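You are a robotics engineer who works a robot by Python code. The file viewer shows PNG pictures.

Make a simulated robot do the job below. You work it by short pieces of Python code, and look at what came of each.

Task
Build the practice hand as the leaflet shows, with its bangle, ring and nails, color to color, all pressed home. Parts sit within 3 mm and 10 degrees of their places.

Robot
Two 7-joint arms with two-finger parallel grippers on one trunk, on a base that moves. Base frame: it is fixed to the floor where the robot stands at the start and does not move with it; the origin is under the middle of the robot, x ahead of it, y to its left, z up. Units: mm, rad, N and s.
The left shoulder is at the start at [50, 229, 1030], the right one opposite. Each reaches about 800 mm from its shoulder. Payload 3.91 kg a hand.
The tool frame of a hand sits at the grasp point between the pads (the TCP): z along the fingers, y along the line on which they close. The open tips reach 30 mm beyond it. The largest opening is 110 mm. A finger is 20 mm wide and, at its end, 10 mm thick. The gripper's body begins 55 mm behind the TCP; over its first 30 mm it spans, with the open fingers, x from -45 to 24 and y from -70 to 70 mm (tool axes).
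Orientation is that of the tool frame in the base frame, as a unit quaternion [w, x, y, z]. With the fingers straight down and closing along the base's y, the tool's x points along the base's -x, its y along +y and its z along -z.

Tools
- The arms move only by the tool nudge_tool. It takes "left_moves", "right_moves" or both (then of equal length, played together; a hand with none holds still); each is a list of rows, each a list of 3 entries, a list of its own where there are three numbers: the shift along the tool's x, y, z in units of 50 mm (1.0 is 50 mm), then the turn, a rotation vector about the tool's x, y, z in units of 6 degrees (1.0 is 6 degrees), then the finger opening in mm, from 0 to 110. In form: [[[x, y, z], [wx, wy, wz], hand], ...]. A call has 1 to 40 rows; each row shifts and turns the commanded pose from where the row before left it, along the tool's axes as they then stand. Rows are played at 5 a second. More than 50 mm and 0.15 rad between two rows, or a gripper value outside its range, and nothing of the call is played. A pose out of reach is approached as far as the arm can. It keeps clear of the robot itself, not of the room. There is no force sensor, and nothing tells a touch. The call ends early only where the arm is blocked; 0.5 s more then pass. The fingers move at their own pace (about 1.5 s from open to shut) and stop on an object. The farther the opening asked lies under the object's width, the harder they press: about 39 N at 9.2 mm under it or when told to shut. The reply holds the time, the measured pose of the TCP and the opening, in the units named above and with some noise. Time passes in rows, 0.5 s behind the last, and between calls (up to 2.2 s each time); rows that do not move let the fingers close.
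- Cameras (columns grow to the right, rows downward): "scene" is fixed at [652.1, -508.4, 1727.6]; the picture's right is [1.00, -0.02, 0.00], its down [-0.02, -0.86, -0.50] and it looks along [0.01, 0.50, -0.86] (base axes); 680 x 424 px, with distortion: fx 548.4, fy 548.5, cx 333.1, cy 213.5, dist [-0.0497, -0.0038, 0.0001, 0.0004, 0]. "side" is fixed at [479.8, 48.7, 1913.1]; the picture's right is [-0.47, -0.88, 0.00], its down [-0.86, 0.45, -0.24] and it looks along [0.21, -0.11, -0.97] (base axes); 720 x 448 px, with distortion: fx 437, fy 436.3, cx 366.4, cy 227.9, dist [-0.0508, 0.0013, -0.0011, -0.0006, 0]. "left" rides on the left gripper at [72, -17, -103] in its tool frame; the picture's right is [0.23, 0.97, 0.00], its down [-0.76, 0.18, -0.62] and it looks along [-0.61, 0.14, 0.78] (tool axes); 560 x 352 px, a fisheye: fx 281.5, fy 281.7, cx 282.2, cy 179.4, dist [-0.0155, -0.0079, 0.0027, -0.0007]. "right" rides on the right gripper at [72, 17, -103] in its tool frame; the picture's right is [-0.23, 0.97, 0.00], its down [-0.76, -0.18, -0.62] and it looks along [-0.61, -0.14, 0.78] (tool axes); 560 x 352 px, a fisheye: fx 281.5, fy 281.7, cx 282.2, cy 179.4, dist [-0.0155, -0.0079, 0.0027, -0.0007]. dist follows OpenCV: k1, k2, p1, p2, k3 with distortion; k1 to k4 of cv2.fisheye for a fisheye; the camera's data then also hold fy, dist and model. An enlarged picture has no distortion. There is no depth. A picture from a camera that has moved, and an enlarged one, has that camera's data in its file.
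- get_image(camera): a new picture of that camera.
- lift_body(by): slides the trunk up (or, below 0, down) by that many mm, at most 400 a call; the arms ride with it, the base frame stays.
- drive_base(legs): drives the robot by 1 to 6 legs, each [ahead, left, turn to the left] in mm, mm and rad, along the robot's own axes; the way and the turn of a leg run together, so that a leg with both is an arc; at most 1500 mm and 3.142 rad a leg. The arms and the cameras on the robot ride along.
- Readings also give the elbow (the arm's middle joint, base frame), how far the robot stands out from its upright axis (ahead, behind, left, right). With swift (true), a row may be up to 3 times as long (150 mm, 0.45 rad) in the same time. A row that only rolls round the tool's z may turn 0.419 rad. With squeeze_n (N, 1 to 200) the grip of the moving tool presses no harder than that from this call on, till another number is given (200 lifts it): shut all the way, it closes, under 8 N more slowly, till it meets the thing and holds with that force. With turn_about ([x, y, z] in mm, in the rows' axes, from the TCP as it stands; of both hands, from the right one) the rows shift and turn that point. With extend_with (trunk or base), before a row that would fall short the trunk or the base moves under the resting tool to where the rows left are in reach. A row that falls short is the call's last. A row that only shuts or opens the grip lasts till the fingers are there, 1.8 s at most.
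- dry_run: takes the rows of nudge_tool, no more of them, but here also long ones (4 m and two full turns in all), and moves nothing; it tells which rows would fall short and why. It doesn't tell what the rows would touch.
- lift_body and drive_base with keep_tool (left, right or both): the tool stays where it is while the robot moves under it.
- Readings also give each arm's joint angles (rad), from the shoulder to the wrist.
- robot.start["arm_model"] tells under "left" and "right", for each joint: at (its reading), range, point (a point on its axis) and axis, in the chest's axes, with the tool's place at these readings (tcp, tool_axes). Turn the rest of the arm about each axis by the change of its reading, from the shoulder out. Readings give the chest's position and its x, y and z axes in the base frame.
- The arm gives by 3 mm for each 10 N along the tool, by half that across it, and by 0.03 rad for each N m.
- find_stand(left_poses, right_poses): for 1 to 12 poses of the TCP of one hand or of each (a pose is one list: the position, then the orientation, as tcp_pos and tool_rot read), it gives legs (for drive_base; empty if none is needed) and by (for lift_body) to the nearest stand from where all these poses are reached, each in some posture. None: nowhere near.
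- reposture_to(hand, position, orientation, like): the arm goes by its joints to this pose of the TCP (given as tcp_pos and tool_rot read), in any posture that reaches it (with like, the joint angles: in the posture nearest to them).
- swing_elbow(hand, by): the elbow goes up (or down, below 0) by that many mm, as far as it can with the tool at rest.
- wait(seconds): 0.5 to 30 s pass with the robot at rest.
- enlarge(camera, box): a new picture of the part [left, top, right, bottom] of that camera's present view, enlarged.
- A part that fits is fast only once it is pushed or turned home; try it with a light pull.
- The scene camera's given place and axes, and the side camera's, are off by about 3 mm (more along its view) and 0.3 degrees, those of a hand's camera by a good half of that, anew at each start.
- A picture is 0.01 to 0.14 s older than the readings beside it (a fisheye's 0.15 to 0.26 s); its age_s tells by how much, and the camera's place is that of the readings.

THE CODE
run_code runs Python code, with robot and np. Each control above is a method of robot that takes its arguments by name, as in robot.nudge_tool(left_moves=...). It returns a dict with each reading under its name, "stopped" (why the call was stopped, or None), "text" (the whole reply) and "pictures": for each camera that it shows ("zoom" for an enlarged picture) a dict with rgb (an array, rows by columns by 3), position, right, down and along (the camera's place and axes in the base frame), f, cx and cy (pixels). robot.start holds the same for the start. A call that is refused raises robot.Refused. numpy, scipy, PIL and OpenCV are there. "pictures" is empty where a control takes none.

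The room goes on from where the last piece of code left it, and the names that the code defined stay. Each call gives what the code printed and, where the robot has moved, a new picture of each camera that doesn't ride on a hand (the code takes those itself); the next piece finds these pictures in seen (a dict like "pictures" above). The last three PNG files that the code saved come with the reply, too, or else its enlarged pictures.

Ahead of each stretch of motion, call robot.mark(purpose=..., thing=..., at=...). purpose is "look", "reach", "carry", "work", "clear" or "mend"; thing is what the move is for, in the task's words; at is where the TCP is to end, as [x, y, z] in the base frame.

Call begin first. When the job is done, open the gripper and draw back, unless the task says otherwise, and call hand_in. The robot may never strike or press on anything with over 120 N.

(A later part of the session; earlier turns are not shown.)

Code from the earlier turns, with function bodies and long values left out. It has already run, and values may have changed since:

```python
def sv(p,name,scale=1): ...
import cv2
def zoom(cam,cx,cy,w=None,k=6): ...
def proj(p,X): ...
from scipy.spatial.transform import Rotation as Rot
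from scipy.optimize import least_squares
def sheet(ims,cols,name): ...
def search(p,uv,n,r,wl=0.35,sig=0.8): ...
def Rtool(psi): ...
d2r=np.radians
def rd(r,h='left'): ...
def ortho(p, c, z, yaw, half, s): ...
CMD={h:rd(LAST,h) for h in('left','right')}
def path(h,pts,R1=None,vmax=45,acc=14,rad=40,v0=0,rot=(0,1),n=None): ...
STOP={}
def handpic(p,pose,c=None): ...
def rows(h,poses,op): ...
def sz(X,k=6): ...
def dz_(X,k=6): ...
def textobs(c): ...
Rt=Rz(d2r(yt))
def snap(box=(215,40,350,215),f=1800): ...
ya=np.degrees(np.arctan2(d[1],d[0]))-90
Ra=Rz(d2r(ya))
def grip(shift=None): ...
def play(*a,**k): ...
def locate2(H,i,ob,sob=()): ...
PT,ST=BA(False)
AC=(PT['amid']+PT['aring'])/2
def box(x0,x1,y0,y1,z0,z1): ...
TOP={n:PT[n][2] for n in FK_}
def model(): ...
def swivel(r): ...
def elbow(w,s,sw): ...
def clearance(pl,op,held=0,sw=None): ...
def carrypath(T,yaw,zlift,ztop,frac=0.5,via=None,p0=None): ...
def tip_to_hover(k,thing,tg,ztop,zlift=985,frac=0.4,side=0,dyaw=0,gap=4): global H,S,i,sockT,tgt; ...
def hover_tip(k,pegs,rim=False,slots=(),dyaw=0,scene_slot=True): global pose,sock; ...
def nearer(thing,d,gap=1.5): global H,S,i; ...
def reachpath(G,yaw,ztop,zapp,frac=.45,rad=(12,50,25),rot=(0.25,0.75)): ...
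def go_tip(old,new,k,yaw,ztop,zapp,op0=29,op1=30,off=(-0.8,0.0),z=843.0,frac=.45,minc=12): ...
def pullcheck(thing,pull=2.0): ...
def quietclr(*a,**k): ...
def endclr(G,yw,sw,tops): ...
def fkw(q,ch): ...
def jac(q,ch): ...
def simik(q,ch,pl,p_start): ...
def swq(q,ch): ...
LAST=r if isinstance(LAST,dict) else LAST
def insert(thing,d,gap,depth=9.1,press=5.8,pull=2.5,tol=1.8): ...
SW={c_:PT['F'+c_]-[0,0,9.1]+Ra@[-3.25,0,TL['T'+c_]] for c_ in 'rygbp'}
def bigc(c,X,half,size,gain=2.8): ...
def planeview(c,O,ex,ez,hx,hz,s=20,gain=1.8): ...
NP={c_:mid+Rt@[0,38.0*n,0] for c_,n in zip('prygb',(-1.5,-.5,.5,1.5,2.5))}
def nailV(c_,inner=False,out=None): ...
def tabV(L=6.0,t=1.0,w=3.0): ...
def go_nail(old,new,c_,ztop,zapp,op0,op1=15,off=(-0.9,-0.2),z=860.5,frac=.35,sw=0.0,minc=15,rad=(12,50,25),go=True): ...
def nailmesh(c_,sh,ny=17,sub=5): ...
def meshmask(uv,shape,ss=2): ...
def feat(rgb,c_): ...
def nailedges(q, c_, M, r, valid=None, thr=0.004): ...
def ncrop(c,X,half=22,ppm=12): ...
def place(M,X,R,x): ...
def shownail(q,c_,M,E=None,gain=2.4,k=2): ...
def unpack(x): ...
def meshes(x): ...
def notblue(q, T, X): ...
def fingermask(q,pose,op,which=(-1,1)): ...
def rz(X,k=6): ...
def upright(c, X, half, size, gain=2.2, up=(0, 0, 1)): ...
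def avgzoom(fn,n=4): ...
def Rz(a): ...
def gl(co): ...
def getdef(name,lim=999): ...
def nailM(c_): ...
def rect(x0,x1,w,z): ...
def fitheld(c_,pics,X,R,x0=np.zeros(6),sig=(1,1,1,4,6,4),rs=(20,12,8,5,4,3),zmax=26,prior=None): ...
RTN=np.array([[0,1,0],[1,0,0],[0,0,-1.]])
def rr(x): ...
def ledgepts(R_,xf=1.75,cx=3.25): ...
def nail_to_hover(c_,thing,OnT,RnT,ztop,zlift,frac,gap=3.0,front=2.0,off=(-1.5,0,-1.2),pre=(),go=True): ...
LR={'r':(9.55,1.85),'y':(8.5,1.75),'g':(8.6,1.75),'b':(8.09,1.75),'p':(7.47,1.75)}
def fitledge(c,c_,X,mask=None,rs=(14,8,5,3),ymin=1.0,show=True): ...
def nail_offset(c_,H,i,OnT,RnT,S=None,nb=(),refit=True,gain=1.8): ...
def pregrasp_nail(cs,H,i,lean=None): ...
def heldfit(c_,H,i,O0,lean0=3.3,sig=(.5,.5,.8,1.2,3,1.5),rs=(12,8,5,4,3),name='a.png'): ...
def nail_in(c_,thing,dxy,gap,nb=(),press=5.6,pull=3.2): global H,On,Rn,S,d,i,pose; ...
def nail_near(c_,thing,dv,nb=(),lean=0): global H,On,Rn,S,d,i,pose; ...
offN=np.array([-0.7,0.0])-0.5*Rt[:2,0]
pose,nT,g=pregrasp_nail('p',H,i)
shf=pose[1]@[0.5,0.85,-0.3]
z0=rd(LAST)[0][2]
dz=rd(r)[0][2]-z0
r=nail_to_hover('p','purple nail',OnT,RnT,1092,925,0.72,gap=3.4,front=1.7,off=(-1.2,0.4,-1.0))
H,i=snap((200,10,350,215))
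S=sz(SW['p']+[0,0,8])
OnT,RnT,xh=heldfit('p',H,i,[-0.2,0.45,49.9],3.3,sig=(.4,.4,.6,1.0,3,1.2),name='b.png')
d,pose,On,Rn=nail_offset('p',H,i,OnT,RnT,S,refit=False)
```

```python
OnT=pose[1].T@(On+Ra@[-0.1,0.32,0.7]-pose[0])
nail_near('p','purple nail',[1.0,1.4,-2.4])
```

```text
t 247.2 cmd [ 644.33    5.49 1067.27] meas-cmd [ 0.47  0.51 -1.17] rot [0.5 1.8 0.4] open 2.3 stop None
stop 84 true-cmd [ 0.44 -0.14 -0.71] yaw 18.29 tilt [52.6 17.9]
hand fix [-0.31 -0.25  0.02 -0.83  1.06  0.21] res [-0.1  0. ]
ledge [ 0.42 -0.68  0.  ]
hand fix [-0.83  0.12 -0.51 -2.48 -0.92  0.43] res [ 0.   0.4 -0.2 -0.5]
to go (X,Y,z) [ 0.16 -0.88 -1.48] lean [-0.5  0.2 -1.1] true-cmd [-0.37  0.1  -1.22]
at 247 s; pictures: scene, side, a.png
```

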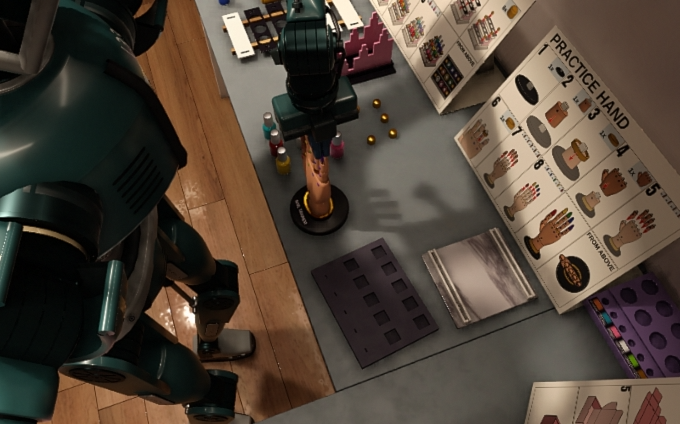

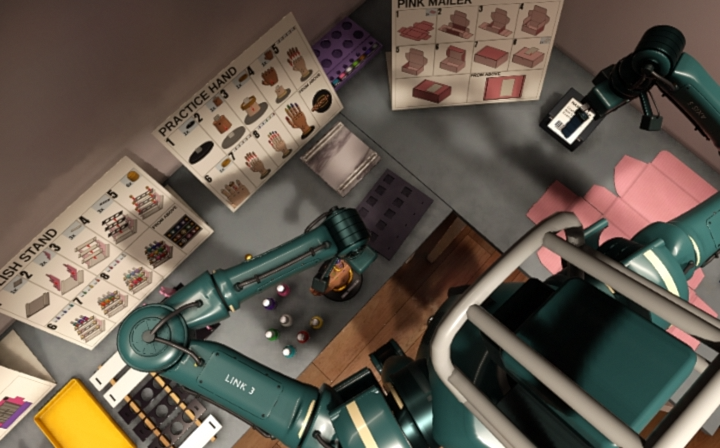

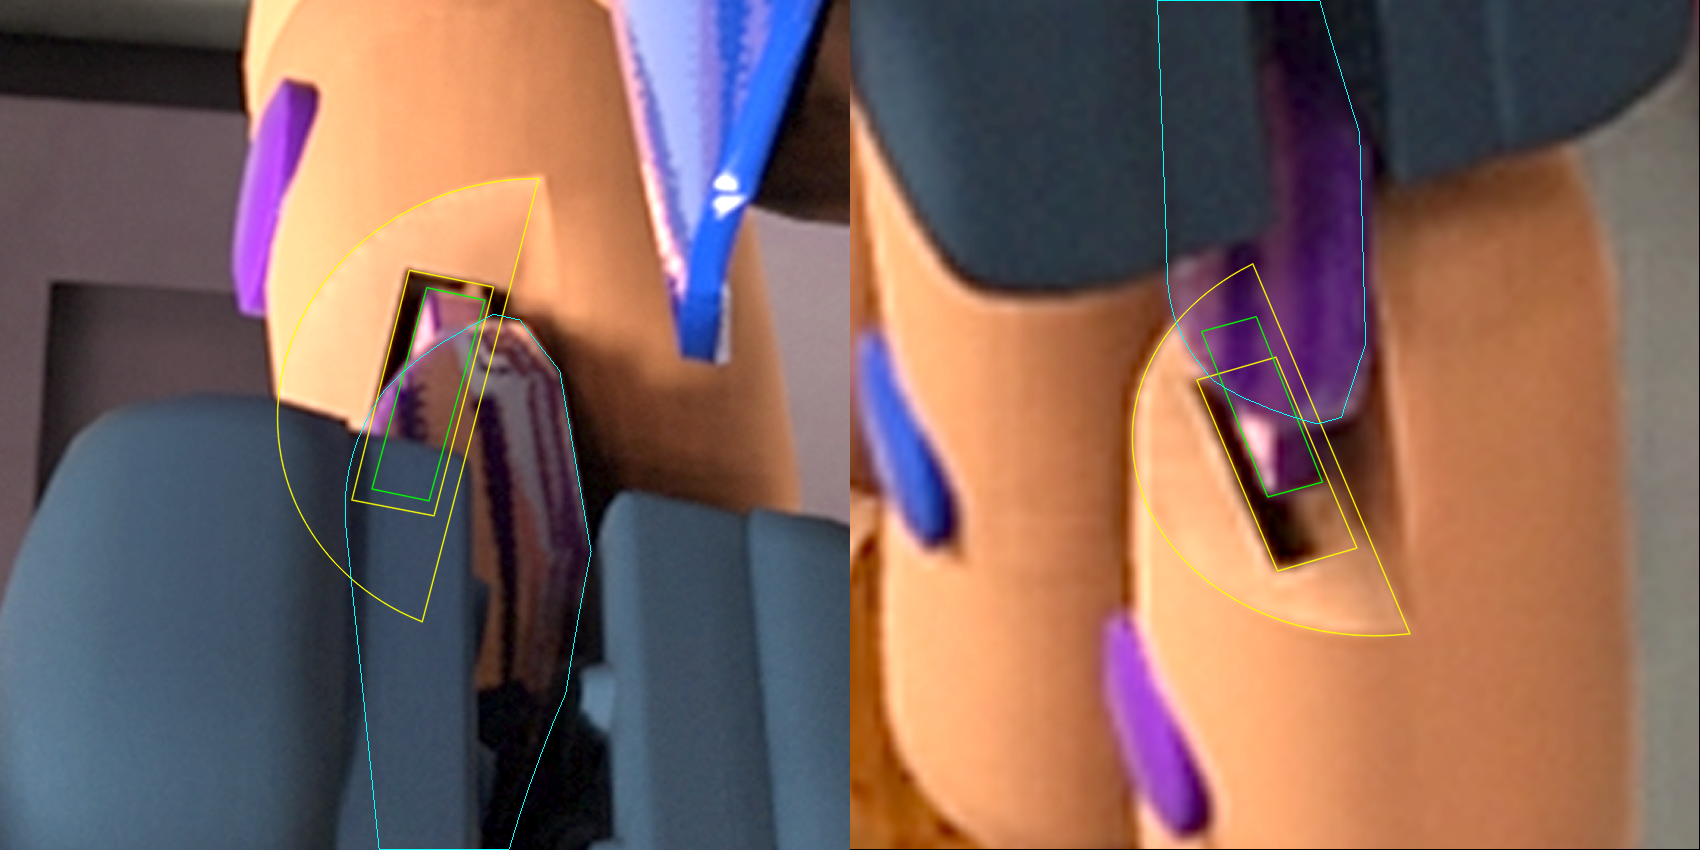

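```python
LRANGE=1.0
ok=nail_in('p','purple nail',[0.1,-0.5],1.55);print(ok)
```

```text
t 248.1 cmd [ 644.58    5.04 1062.12] meas-cmd [ 0.52 -0.34 -0.42] rot [-1.9 -1.4  0.3] open 2.3 stop None
down 4.4
stop 85 true-cmd [-0.09 -0.54  0.95] yaw 18.26 tilt [55.7 16.5]
hand fix [-0.29  0.07 -0.01  0.25  0.95  0.03] res [-0.1 -0.1]
ledge [-0.04 -0.25  0.  ]
hand fix [-0.28  0.3  -0.15 -0.64  0.93  0.26] res [-0.1  0.1  0.1 -0.2]
to go (X,Y,z) [ 0.02 -0.14  1.64] lean [-0.5  0.1 -1.1] true-cmd [-0.43 -0.11  0.8 ]
t 249.2 cmd [ 644.58    5.04 1053.76] meas-cmd [-1.18 -1.14  4.84] rot [-0.3 -2.6  1.9] open 2.3 stop None
stop 86 true-cmd [-0.37 -0.96  4.34] yaw 18.40 tilt [56.5 18. ]
hand fix [ 0.07 -0.26  0.02 -0.83 -0.21  0.12] res [-0.   0.1]
ledge [ 0.33 -1.73  0.  ]
hand fix [-0.47  0.96 -1.14 -6.02 -2.48  1.24] res [-0.1  0.8  0.1 -1. ]
pose [ 0.08 -0.01  0.02 -0.1   0.13 -0.06] sd [0.13 0.19 0.28 0.67 0.44 0.76] n [23]
to go (X,Y,z) [ 0.24 -0.27  7.57] lean [-0.9  0.1 -1. ] true-cmd [-0.8   0.26  3.2 ]
t 250.1 cmd [ 644.58    5.04 1061.8 ] meas-cmd [-0.08 -0.54 -3.2 ] rot [-1.2  2.9  2. ] open 2.3 stop None
pulled: gave 0.00
stop 87 true-cmd [-0.1  -0.85 -2.55] yaw 18.32 tilt [52.3 17.1]
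tip corner moved px (array([-0.049,  0.112]), np.float32(0.9928885)) nail moved px (array([0.114, 0.052]), np.float32(0.9884504))
True
at 250 s; pictures: scene, side, a.png, b.png
```

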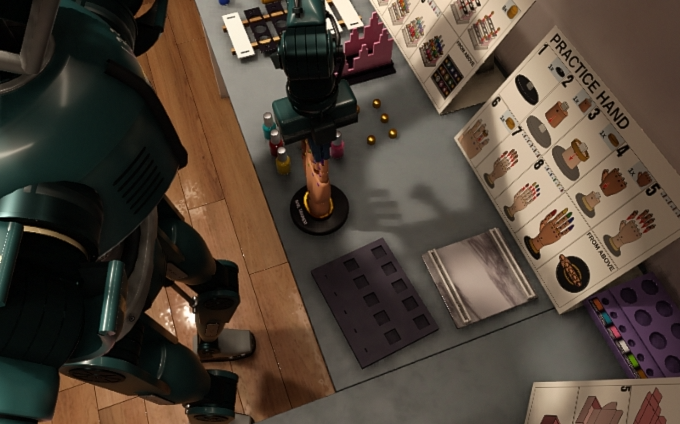

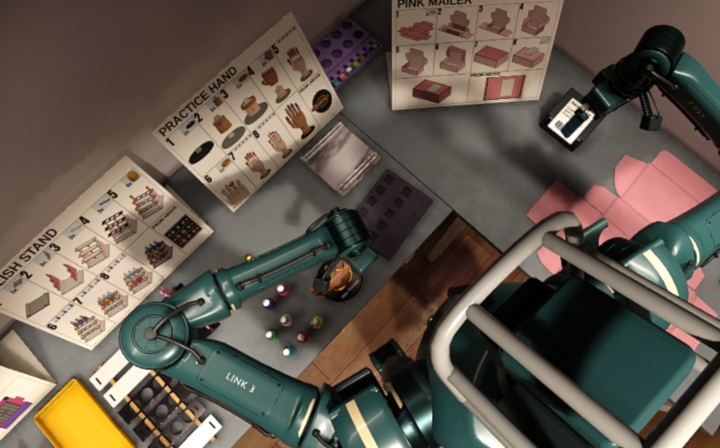

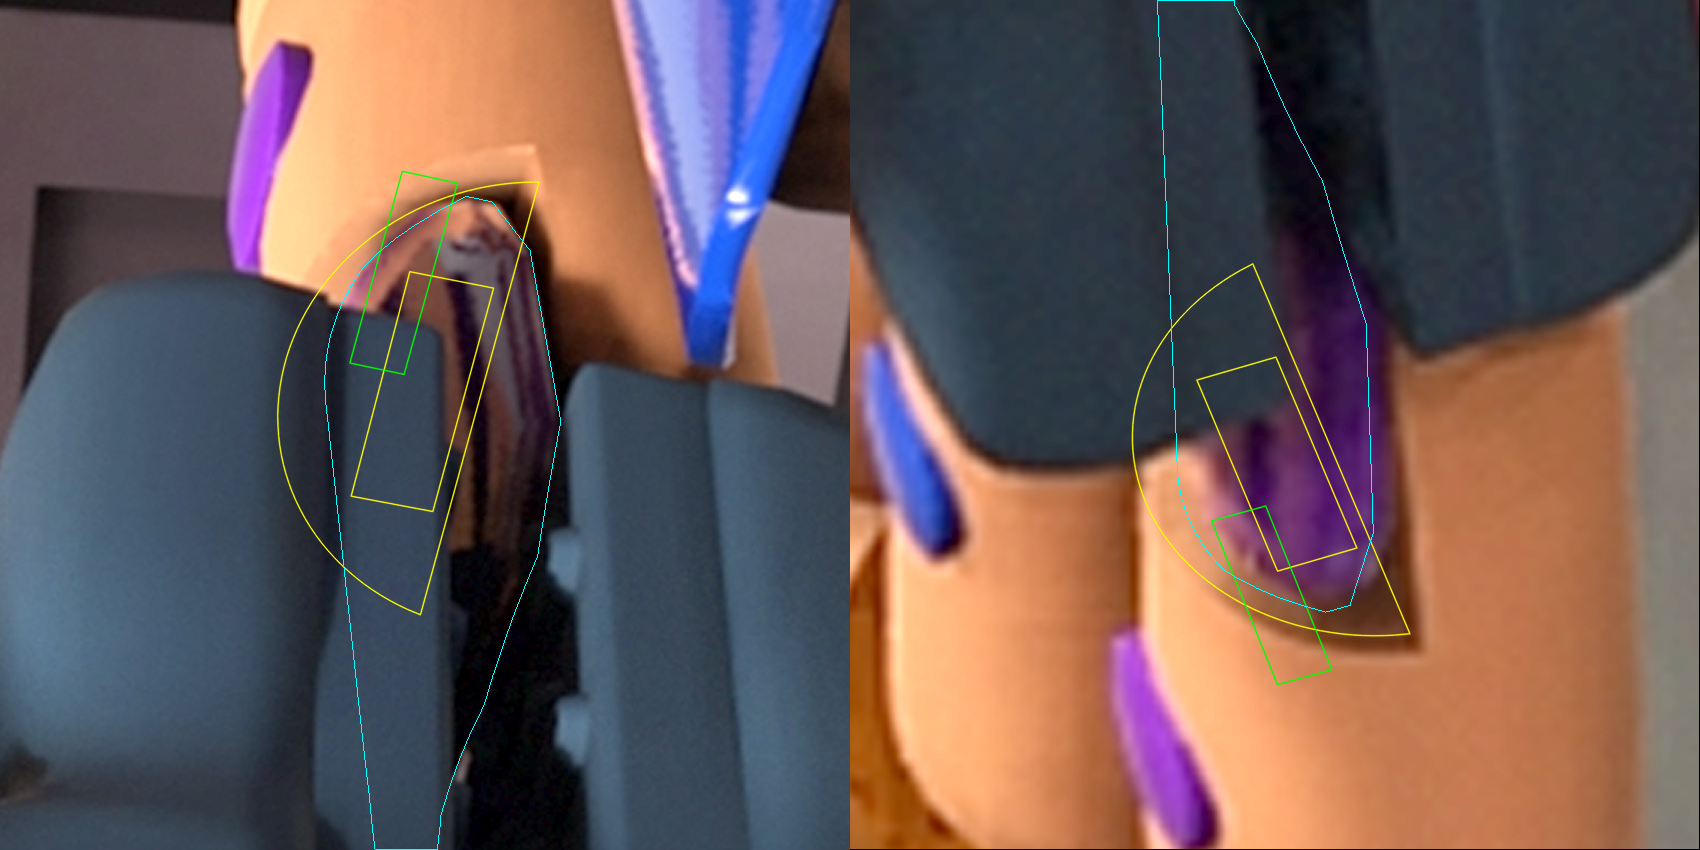

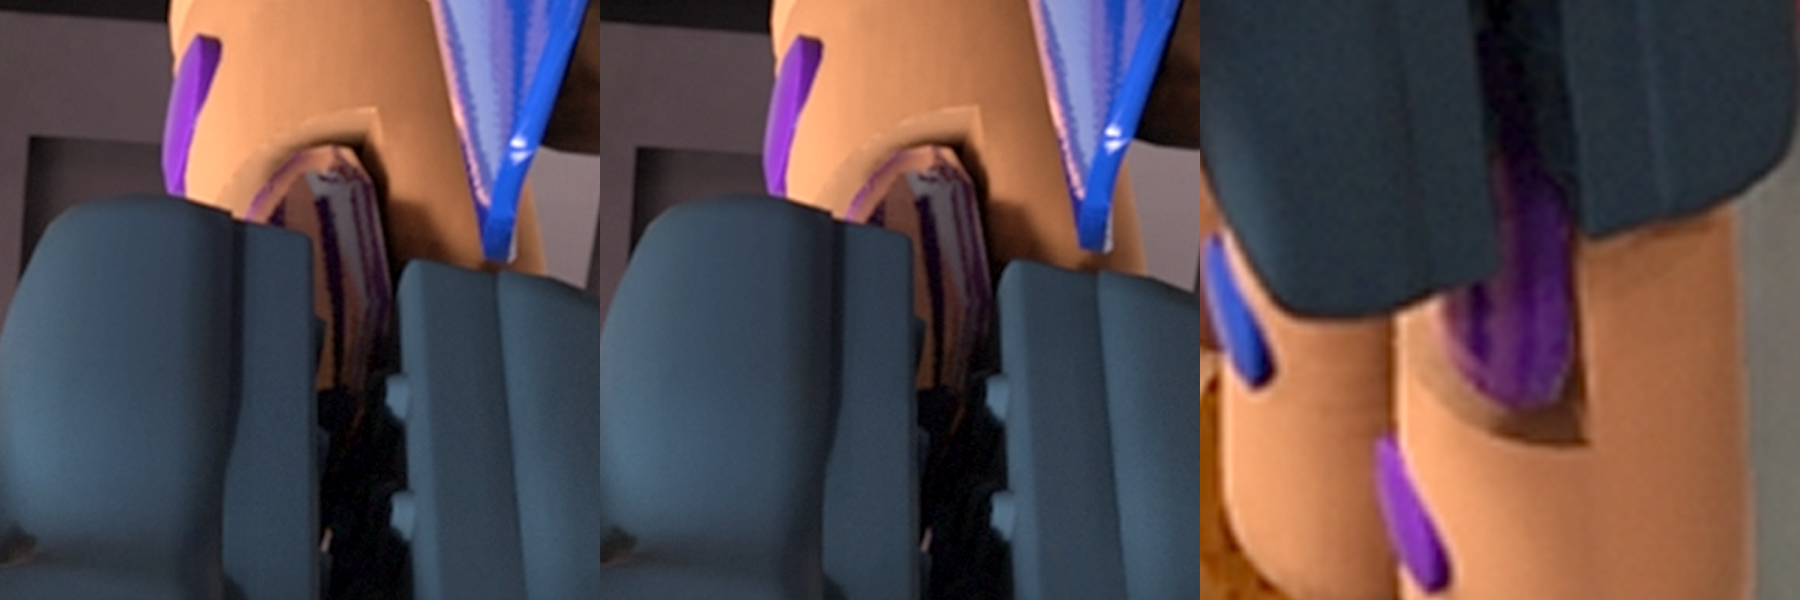

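```python
TOP['Fp']=1042.0
p0,R0=CMD['left'];E=np.array([620.,130.,1190.])
pl=path('left',[np.array([p0[0],p0[1],1140]),E],Rtool(d2r(ya)),vmax=42,acc=10,rad=[35],rot=(0.3,0.9));print(' '.join(str(np.round(p).astype(int).tolist()) for p,R in pl))
ops=[16 if p[2]<1105 else 110 for p,R in pl];print(robot.dry_run(left_moves=rows('left',pl,ops))['text']);clearance(pl[2:],16)
robot.mark(purpose='clear',thing='purple nail',at=list(map(float,E)))
play([(p0,R0)],16,quiet=True);r=play(pl+[pl[-1]]*2,ops+[110,110])
S1=sz(AC+[0,0,55]);S2=sz(AC+[0,0,-100]);D1=dz_(AC+[0,0,10])
H,i=snap((200,60,350,215))
sheet([upright(S1,AC+[0,0,50],62,800,gain=1.3)['rgb'],upright(S2,AC+[0,0,-115],62,800,gain=1.6)['rgb']],2,'a.png')
sheet([upright(D1,AC+[0,0,10],85,800,gain=1.4,up=tuple(Ra[:,0]))['rgb'],upright(handpic(H,STOP[i]),AC+[0,0,40],80,800,gain=1.3)['rgb']],2,'b.png')
```

```text
[645, 5, 1068] [645, 5, 1083] [645, 5, 1109] [642, 18, 1141] [635, 54, 1160] [628, 87, 1173] [624, 110, 1182] [621, 125, 1188] [620, 130, 1190]
every row is in reach
clearance {'camera': (109, [645, 5, 1074]), 'body': (67, [645, 5, 1074]), 'fingers': (0, [645, 5, 1074]), 'forearm': (168, [645, 5, 1074]), 'upper': (262, [645, 5, 1074]), 'elbow': (277, [645, 5, 1074])}
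t 253.1 cmd [ 620.  130. 1190.] meas-cmd [-2.3 -0.1  0.2] rot [ 0.  -0.   0.4] open 109.9 stop None
stop 88 true-cmd [-2.35  0.1  -0.12] yaw 18.27 tilt [-0.9  0.6]
at 253 s; pictures: scene, side, a.png, b.png
```

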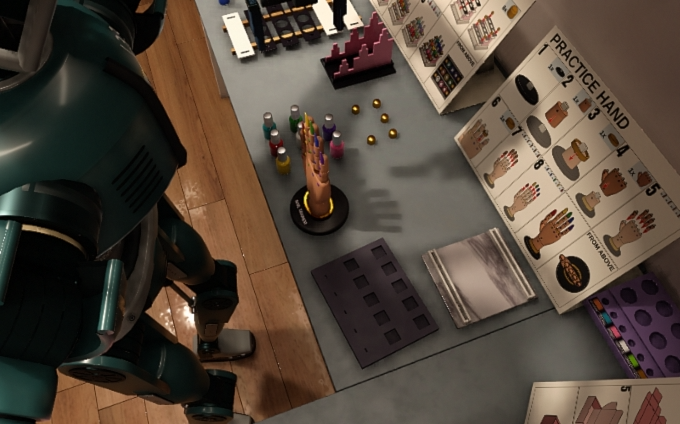

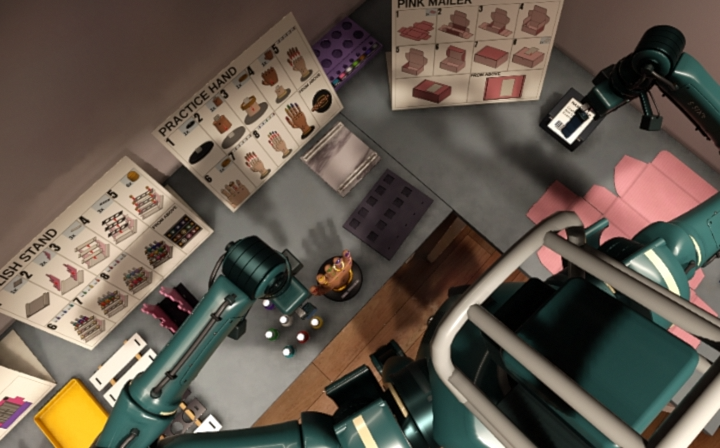

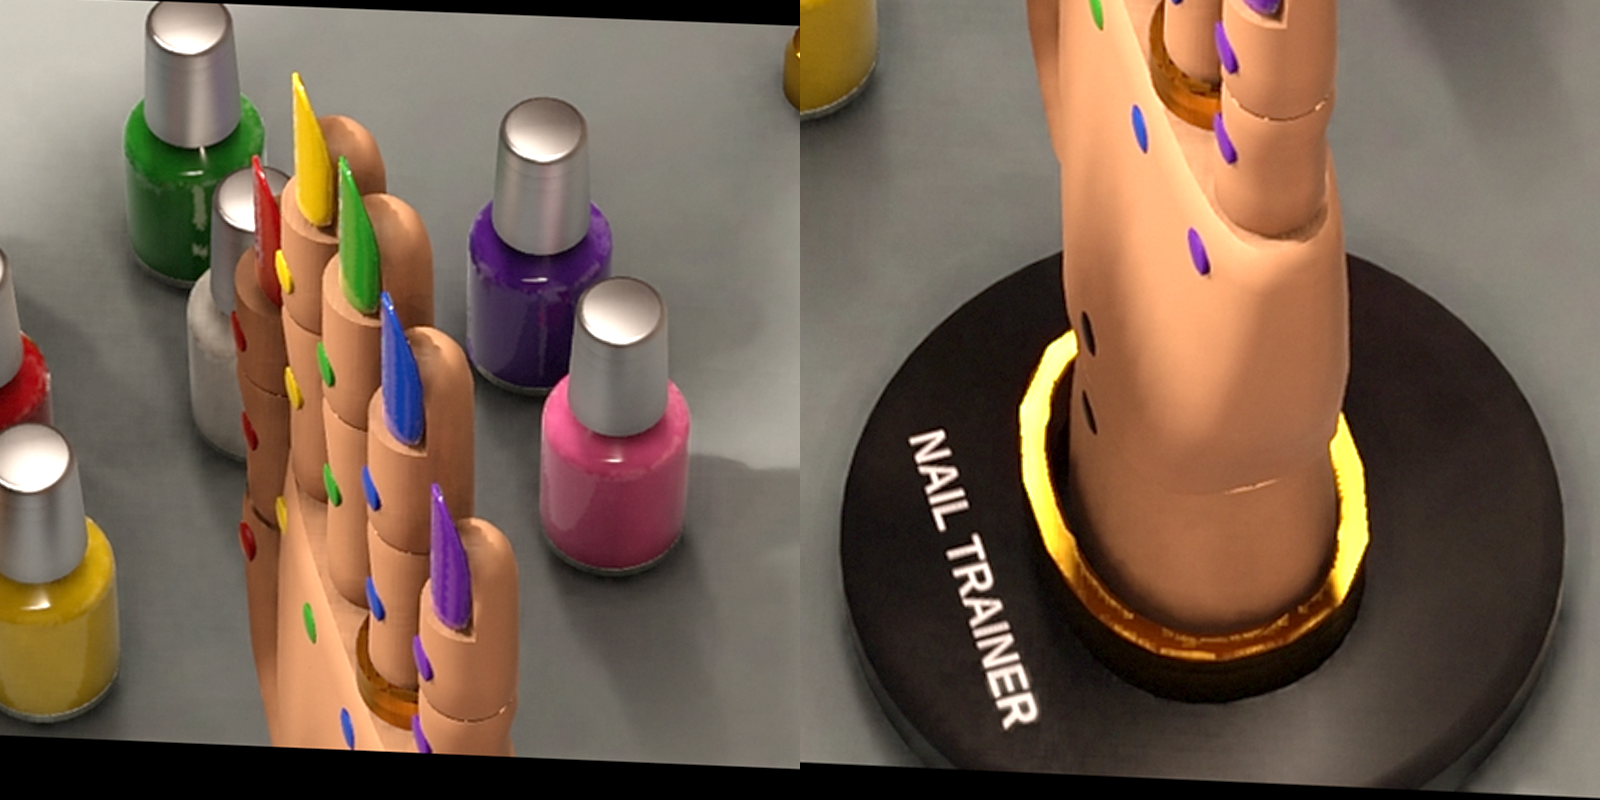

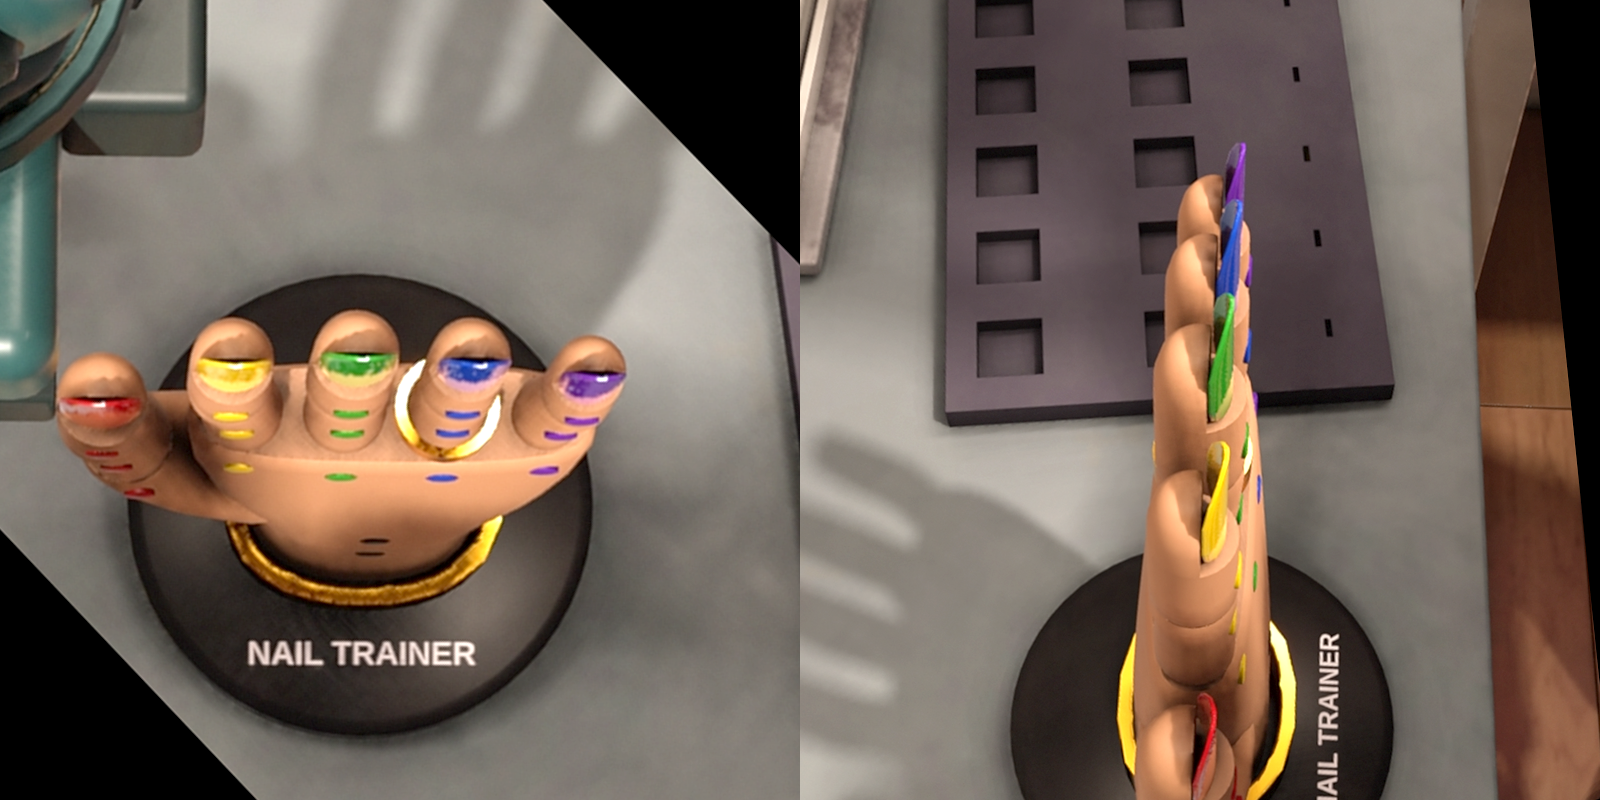

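```python
ims=[]
for c_ in 'rygbp':
    Sx=sz(SW[c_]+[0,0,15]);q=ncrop(Sx,SW[c_]+[0,0,14],16);M=nailM(c_)@Ra.T+SW[c_]+Ra@[-0.2,0,-0.4];ims.append(shownail(q,c_,M,k=1,gain=1.3))
sheet(ims,5,'a.png')
Db=dz_(np.array([AC[0],AC[1],825]));Sb=sz(np.array([AC[0],AC[1],825]));ch=handpic(H,STOP[i])
print({k:np.round(v,1) for k,v in PT.items() if k not in ('Fp','Fb','Fg','Fy','Fr')})
out=[]
for p_ in(Sb,Db,ch):
    o=np.clip(255*(ortho(p_,np.array([AC[0],AC[1],825]),825,ya,(45,45),6)/255.*1.4)**.75,0,255).astype(np.uint8).copy();out.append(o)
Lz=zoom('scene',548,235,k=6)
sheet(out,3,'b.png');sv(Lz,'c.png')
```

```text
{'Lb': array([ 799.3, -162. ,  856.7]), 'Lg': array([749.9, -57.9, 859.7]), 'Lgdot': array([742.7, -61.7, 828.8]), 'Lp': array([768.2, -96.4, 845.6]), 'Lr': array([ 780.8, -123.1,  844.7]), 'Ly': array([ 814. , -193.3,  853.8]), 'aix': array([627.9,  72.3, 965.3]), 'alit': array([648.5,   9.5, 965.3]), 'amid': array([634.8,  51.4, 965.3]), 'aring': array([641.6,  30.4, 965.3]), 'ath': array([620.1,  96.2, 927.3]), 'bangle': array([860. , 166.1, 812. ]), 'basepeg': array([638.5,  40.7, 831.5]), 'greenb': array([591.1, 247.7, 866.6]), 'leafc': array([927.4, 209.3, 804.6]), 'pdot': array([880.3,  18.1, 809.1]), 'pinkb': array([676.6, 177.7, 866.6]), 'pix': array([876.7,  55.6, 897. ]), 'plit': array([913.3,   0.5, 897. ]), 'pmid': array([888.9,  37.3, 896.9]), 'pring': array([901.1,  18.9, 897. ]), 'pth': array([862.9,  76.5, 858.9]), 'redb': array([551.4, 184.5, 866.5]), 'ring': array([501.6, 360.8, 808.1]), 'tealb': array([536.2, 229. , 866.5]), 'txt1': array([595.4,  46.6, 815. ]), 'txt2': array([603.7,  21.9, 815. ]), 'wdot': array([753.6,  38.7, 838.9]), 'wpeg2': array([638.4,  40.8, 884.8]), 'wristpeg': array([764.8,  52.9, 868.7]), 'yelb': array([566.4, 139.8, 866.5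])}
at 253 s; pictures: a.png, b.png, c.png
```

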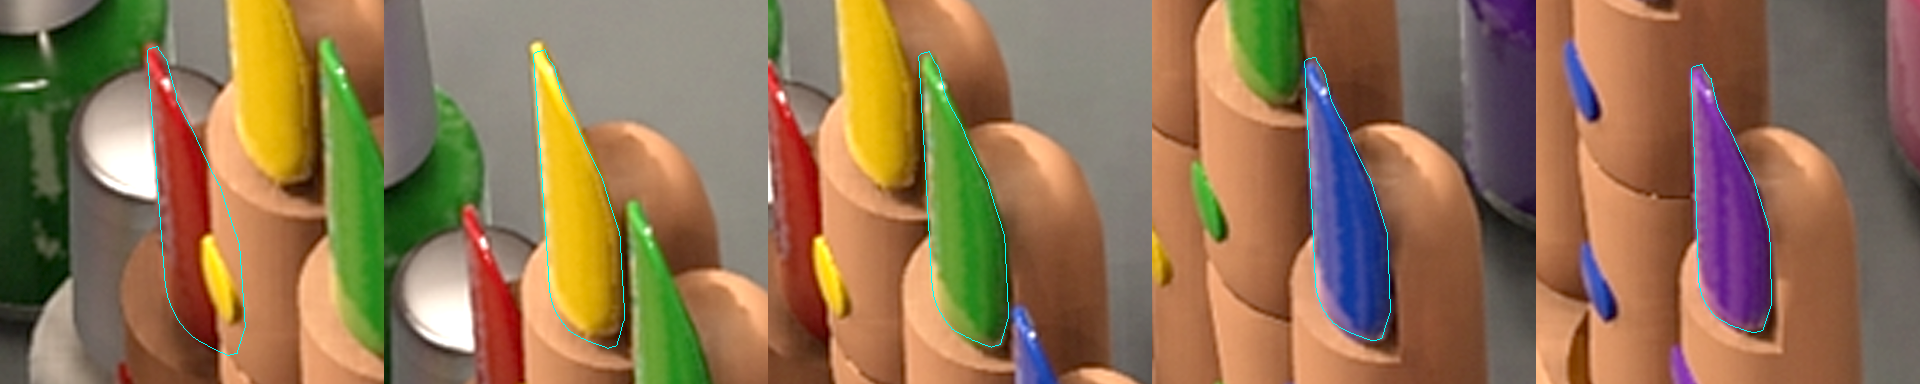

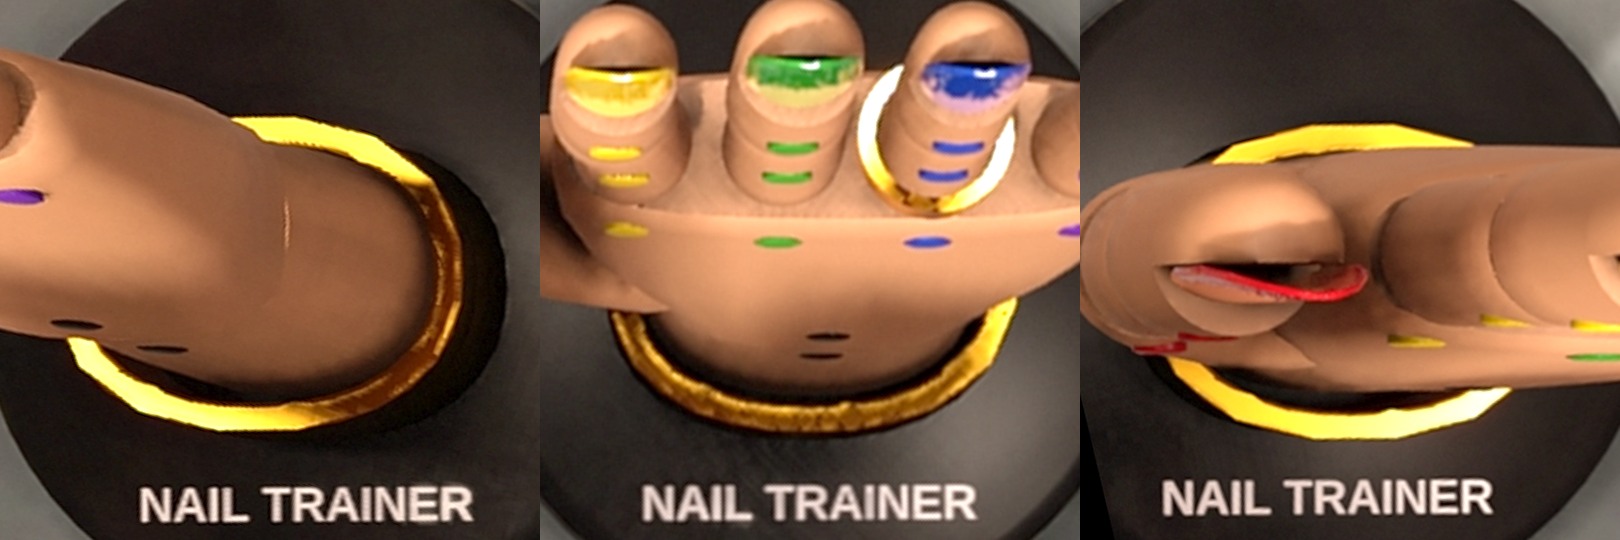

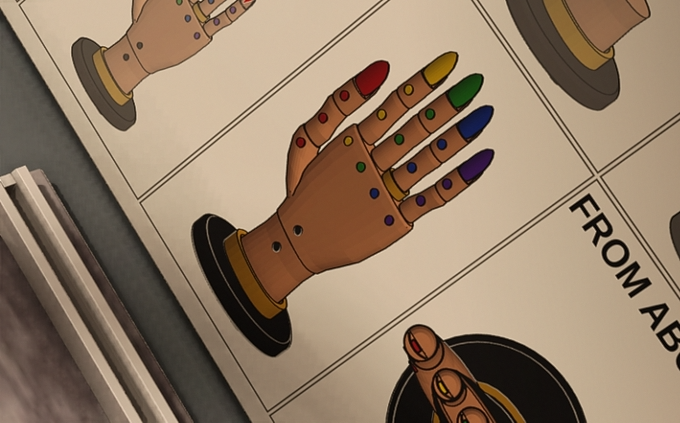

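```python
def ledge_shift(q,c_,X,span,rs=(7,4,3)):
    R_,xf=LR[c_];arc,tg,ln,tl,yc=ledgepts(R_,xf);k=(arc[:,1]>span[0]*R_)&(arc[:,1]<span[1]*R_);P=arc[k]@Ra.T+X;uv=proj(q,P);t=proj(q,P+tg[k]@Ra.T*.1)-uv;n=np.c_[t[:,1],-t[:,0]];n/=np.linalg.norm(n,axis=1)[:,None];x=np.zeros(2)
    for r_ in rs:
        e,g=search(q,uv+x,n,r_,0.9);w=np.clip(g/np.percentile(g,60),0,1);x=least_squares(lambda x:w*((uv+x-e)*n).sum(1),x,loss='soft_l1',f_scale=.7).x
    return x,uv+x
def nail_shift(q,c_,M,rs=(12,7,4,3)):
    x=np.zeros(2)
    for r_ in rs:
        q2={**q,'cx':q['cx']+x[0],'cy':q['cy']+x[1]};E=(nailedges if r_>5 else edges2)(q2,c_,M,r_);uv=proj(q,M.reshape(-1,3)[E[0]]);x=least_squares(lambda x:((uv+x-E[1])*E[2]).sum(1),x,loss='soft_l1',f_scale=.7).x
    return x
ims=[[],[]];ch=handpic(H,STOP[i]);c2=handpic(H,locate2(H,i,[(X,uv,0.8) for X,uv,_ in textobs(ch)]))
for c_ in 'ygbp':
    M=nailM(c_)@Ra.T+SW[c_]+Ra@[-0.2,0,-0.4];J=[];b=[]
    for v,(p_,span) in enumerate(((avgzoom(lambda:sz(SW[c_]+[0,0,15]),3),(-1,0.1)),(c2,(0.1,1)))):
        q=ncrop(p_,SW[c_]+[0,0,10],17,14);xl,uvl=ledge_shift(q,c_,SW[c_],span);q={**q,'cx':q['cx']+xl[0],'cy':q['cy']+xl[1]};xn=nail_shift(q,c_,M)
        u0=proj(q,SW[c_]+[0,0,12]);J.append(np.array([proj(q,SW[c_]+[0,0,12]+Ra[:,k])-u0 for k in range(3)]).T);b.append(xn)
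        im=shownail({**q,'cx':q['cx']+xn[0],'cy':q['cy']+xn[1]},c_,M,k=1,gain=1.3)
        for t in uvl: cv2.circle(im,tuple(np.round(t).astype(int)),1,(255,255,255),-1)
        ims[v].append(im);print(c_,v,'ledge',np.round(xl/14,2),'nail-ledge',np.round(xn/14,2))
    print('   3D',np.round(np.linalg.lstsq(np.vstack(J),np.concatenate(b),rcond=None)[0],2))
sheet(ims[0]+ims[1],4,'a.png')
```

```text
hand fix [ 0.34 -0.13  0.03 -0.69 -1.71  0.35] res [ 0.2  0.2 -0.1 -0.1]
y 0 ledge [-0.13 -0.27] nail-ledge [0.57 0.52]
y 1 ledge [-0.07  0.43] nail-ledge [-0.41  0.43]
   3D [ 0.01 -0.66 -0.16]
g 0 ledge [0.14 0.03] nail-ledge [0.11 0.22]
g 1 ledge [-0.04  0.28] nail-ledge [-0.03 -0.19]
   3D [ 0.02 -0.02 -0.35]
b 0 ledge [-0.2  -0.12] nail-ledge [0.21 0.33]
b 1 ledge [-0.53  0.53] nail-ledge [0.1  0.02]
   3D [ 0.12 -0.22 -0.32]
p 0 ledge [ 0.01 -0.03] nail-ledge [-0.    0.13]
p 1 ledge [-0.62  0.63] nail-ledge [ 0.39 -0.58]
   3D [ 0.19  0.31 -0.67]
at 253 s; pictures: a.png
```

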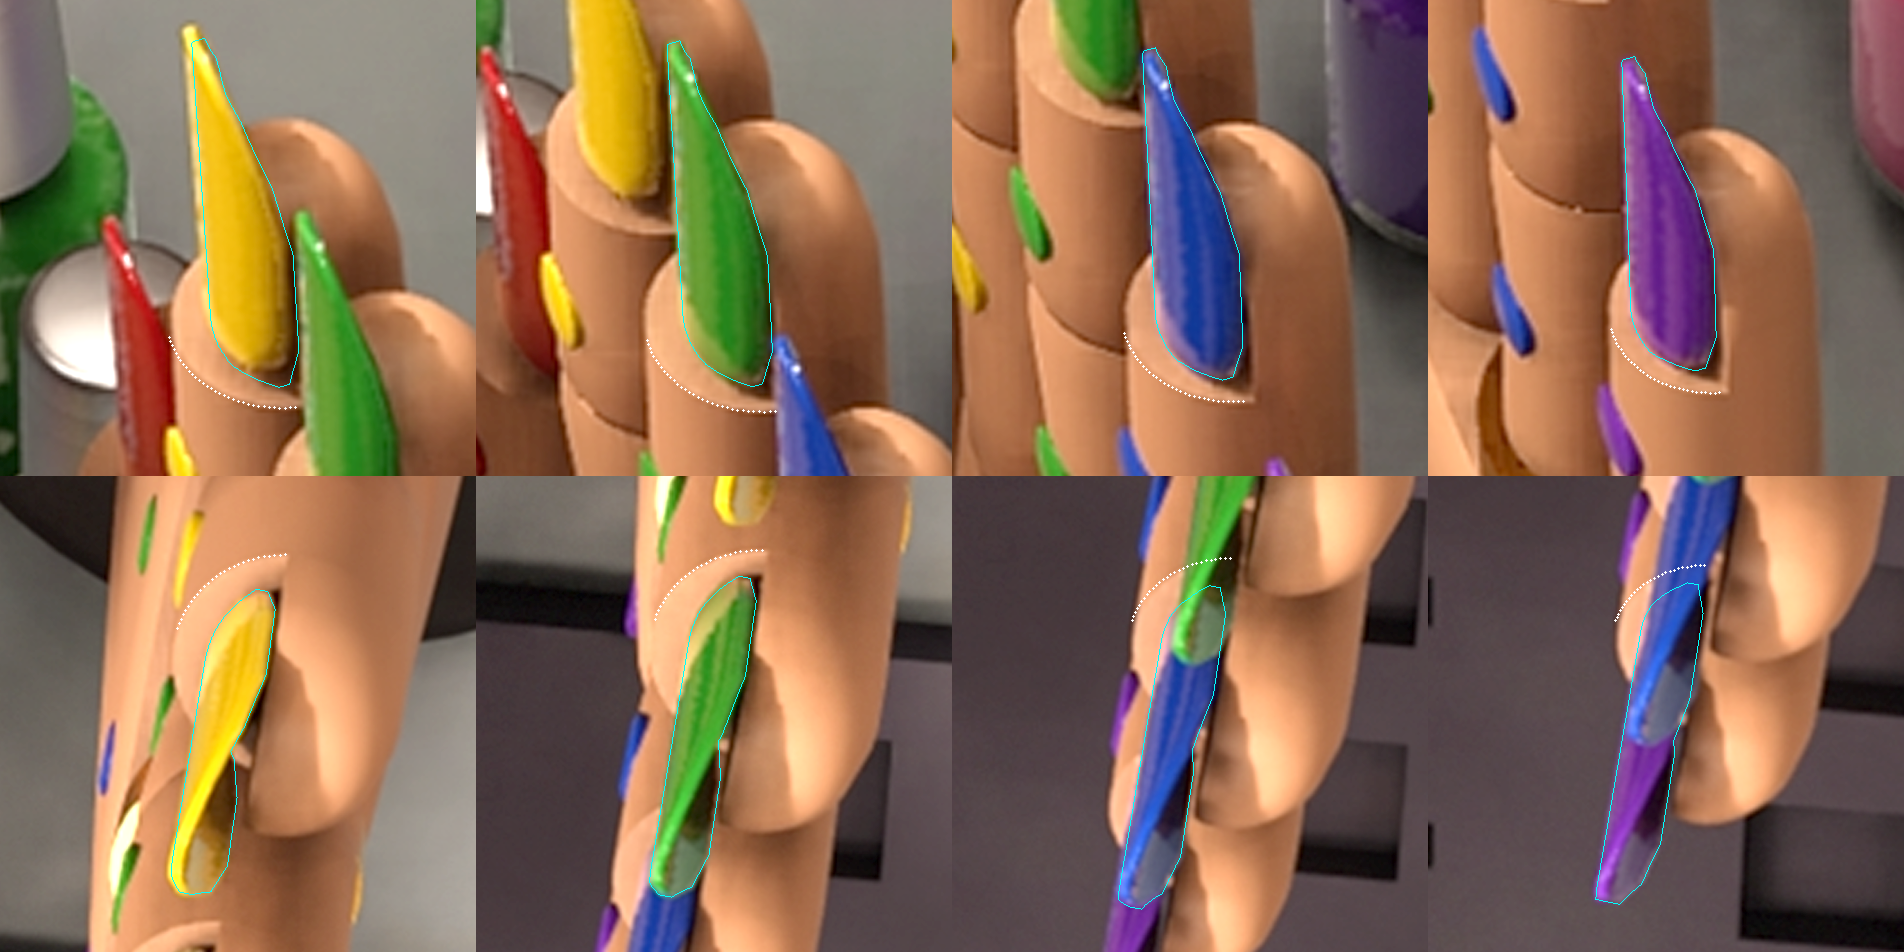

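```python
rowsI=[[],[]];res={}
for c_ in 'ygb':
    Sx=avgzoom(lambda:sz(SW[c_]+[0,0,15]),5);pics=[]
    for v,(p_,span) in enumerate(((Sx,(-1,0.1)),(c2,(0.1,1)))):
        q=ncrop(p_,SW[c_]+[0,0,10],17,14);xl,uvl=ledge_shift(q,c_,SW[c_],span);q={**q,'cx':q['cx']+xl[0],'cy':q['cy']+xl[1]};pics.append((q,np.zeros(q['rgb'].shape[:2],np.uint8),3.0))
        rowsI[v].append(upright(p_,SW[c_]+[0,0,2],11,600,gain=1.2)['rgb'])
    if c_=='b': pics=pics[:1]
    print(c_);res[c_]=fitheld(c_,pics,SW[c_]+Ra@[-0.2,0,-0.4],Ra,x0=[-.2,0,0.6,0,0,0] if c_=='y' else np.zeros(6),sig=(1,1,1.5,2,2,2),rs=(5,4,3,3),zmax=40)
    print('  foot vs slot',np.round(Ra.T@(res[c_][1]-SW[c_]),2))
sheet(rowsI[0]+rowsI[1],3,'a.png');sheet([cv2.resize(m,None,fx=.5,fy=.5) for c_ in 'yg' for m in res[c_][3]],4,'b.png')
```

```text
y
pose [-0.28 -0.54  0.67  0.49 -0.34 -0.54] sd [0.02 0.07 0.09 0.32 0.08 0.27] n [132, 164]
  foot vs slot [-0.36 -0.37  0.27]
g
pose [ 0.01 -0.15 -0.4  -0.02  0.01  0.4 ] sd [0.02 0.06 0.09 0.33 0.08 0.28] n [132, 158]
  foot vs slot [-0.19 -0.15 -0.8 ]
b
pose [ 0.1  -0.3  -0.42  0.53 -0.18  0.93] sd [0.25 0.84 1.12 0.47 0.15 0.41] n [133]
  foot vs slot [-0.04 -0.12 -0.82]
at 253 s; pictures: a.png, b.png
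```

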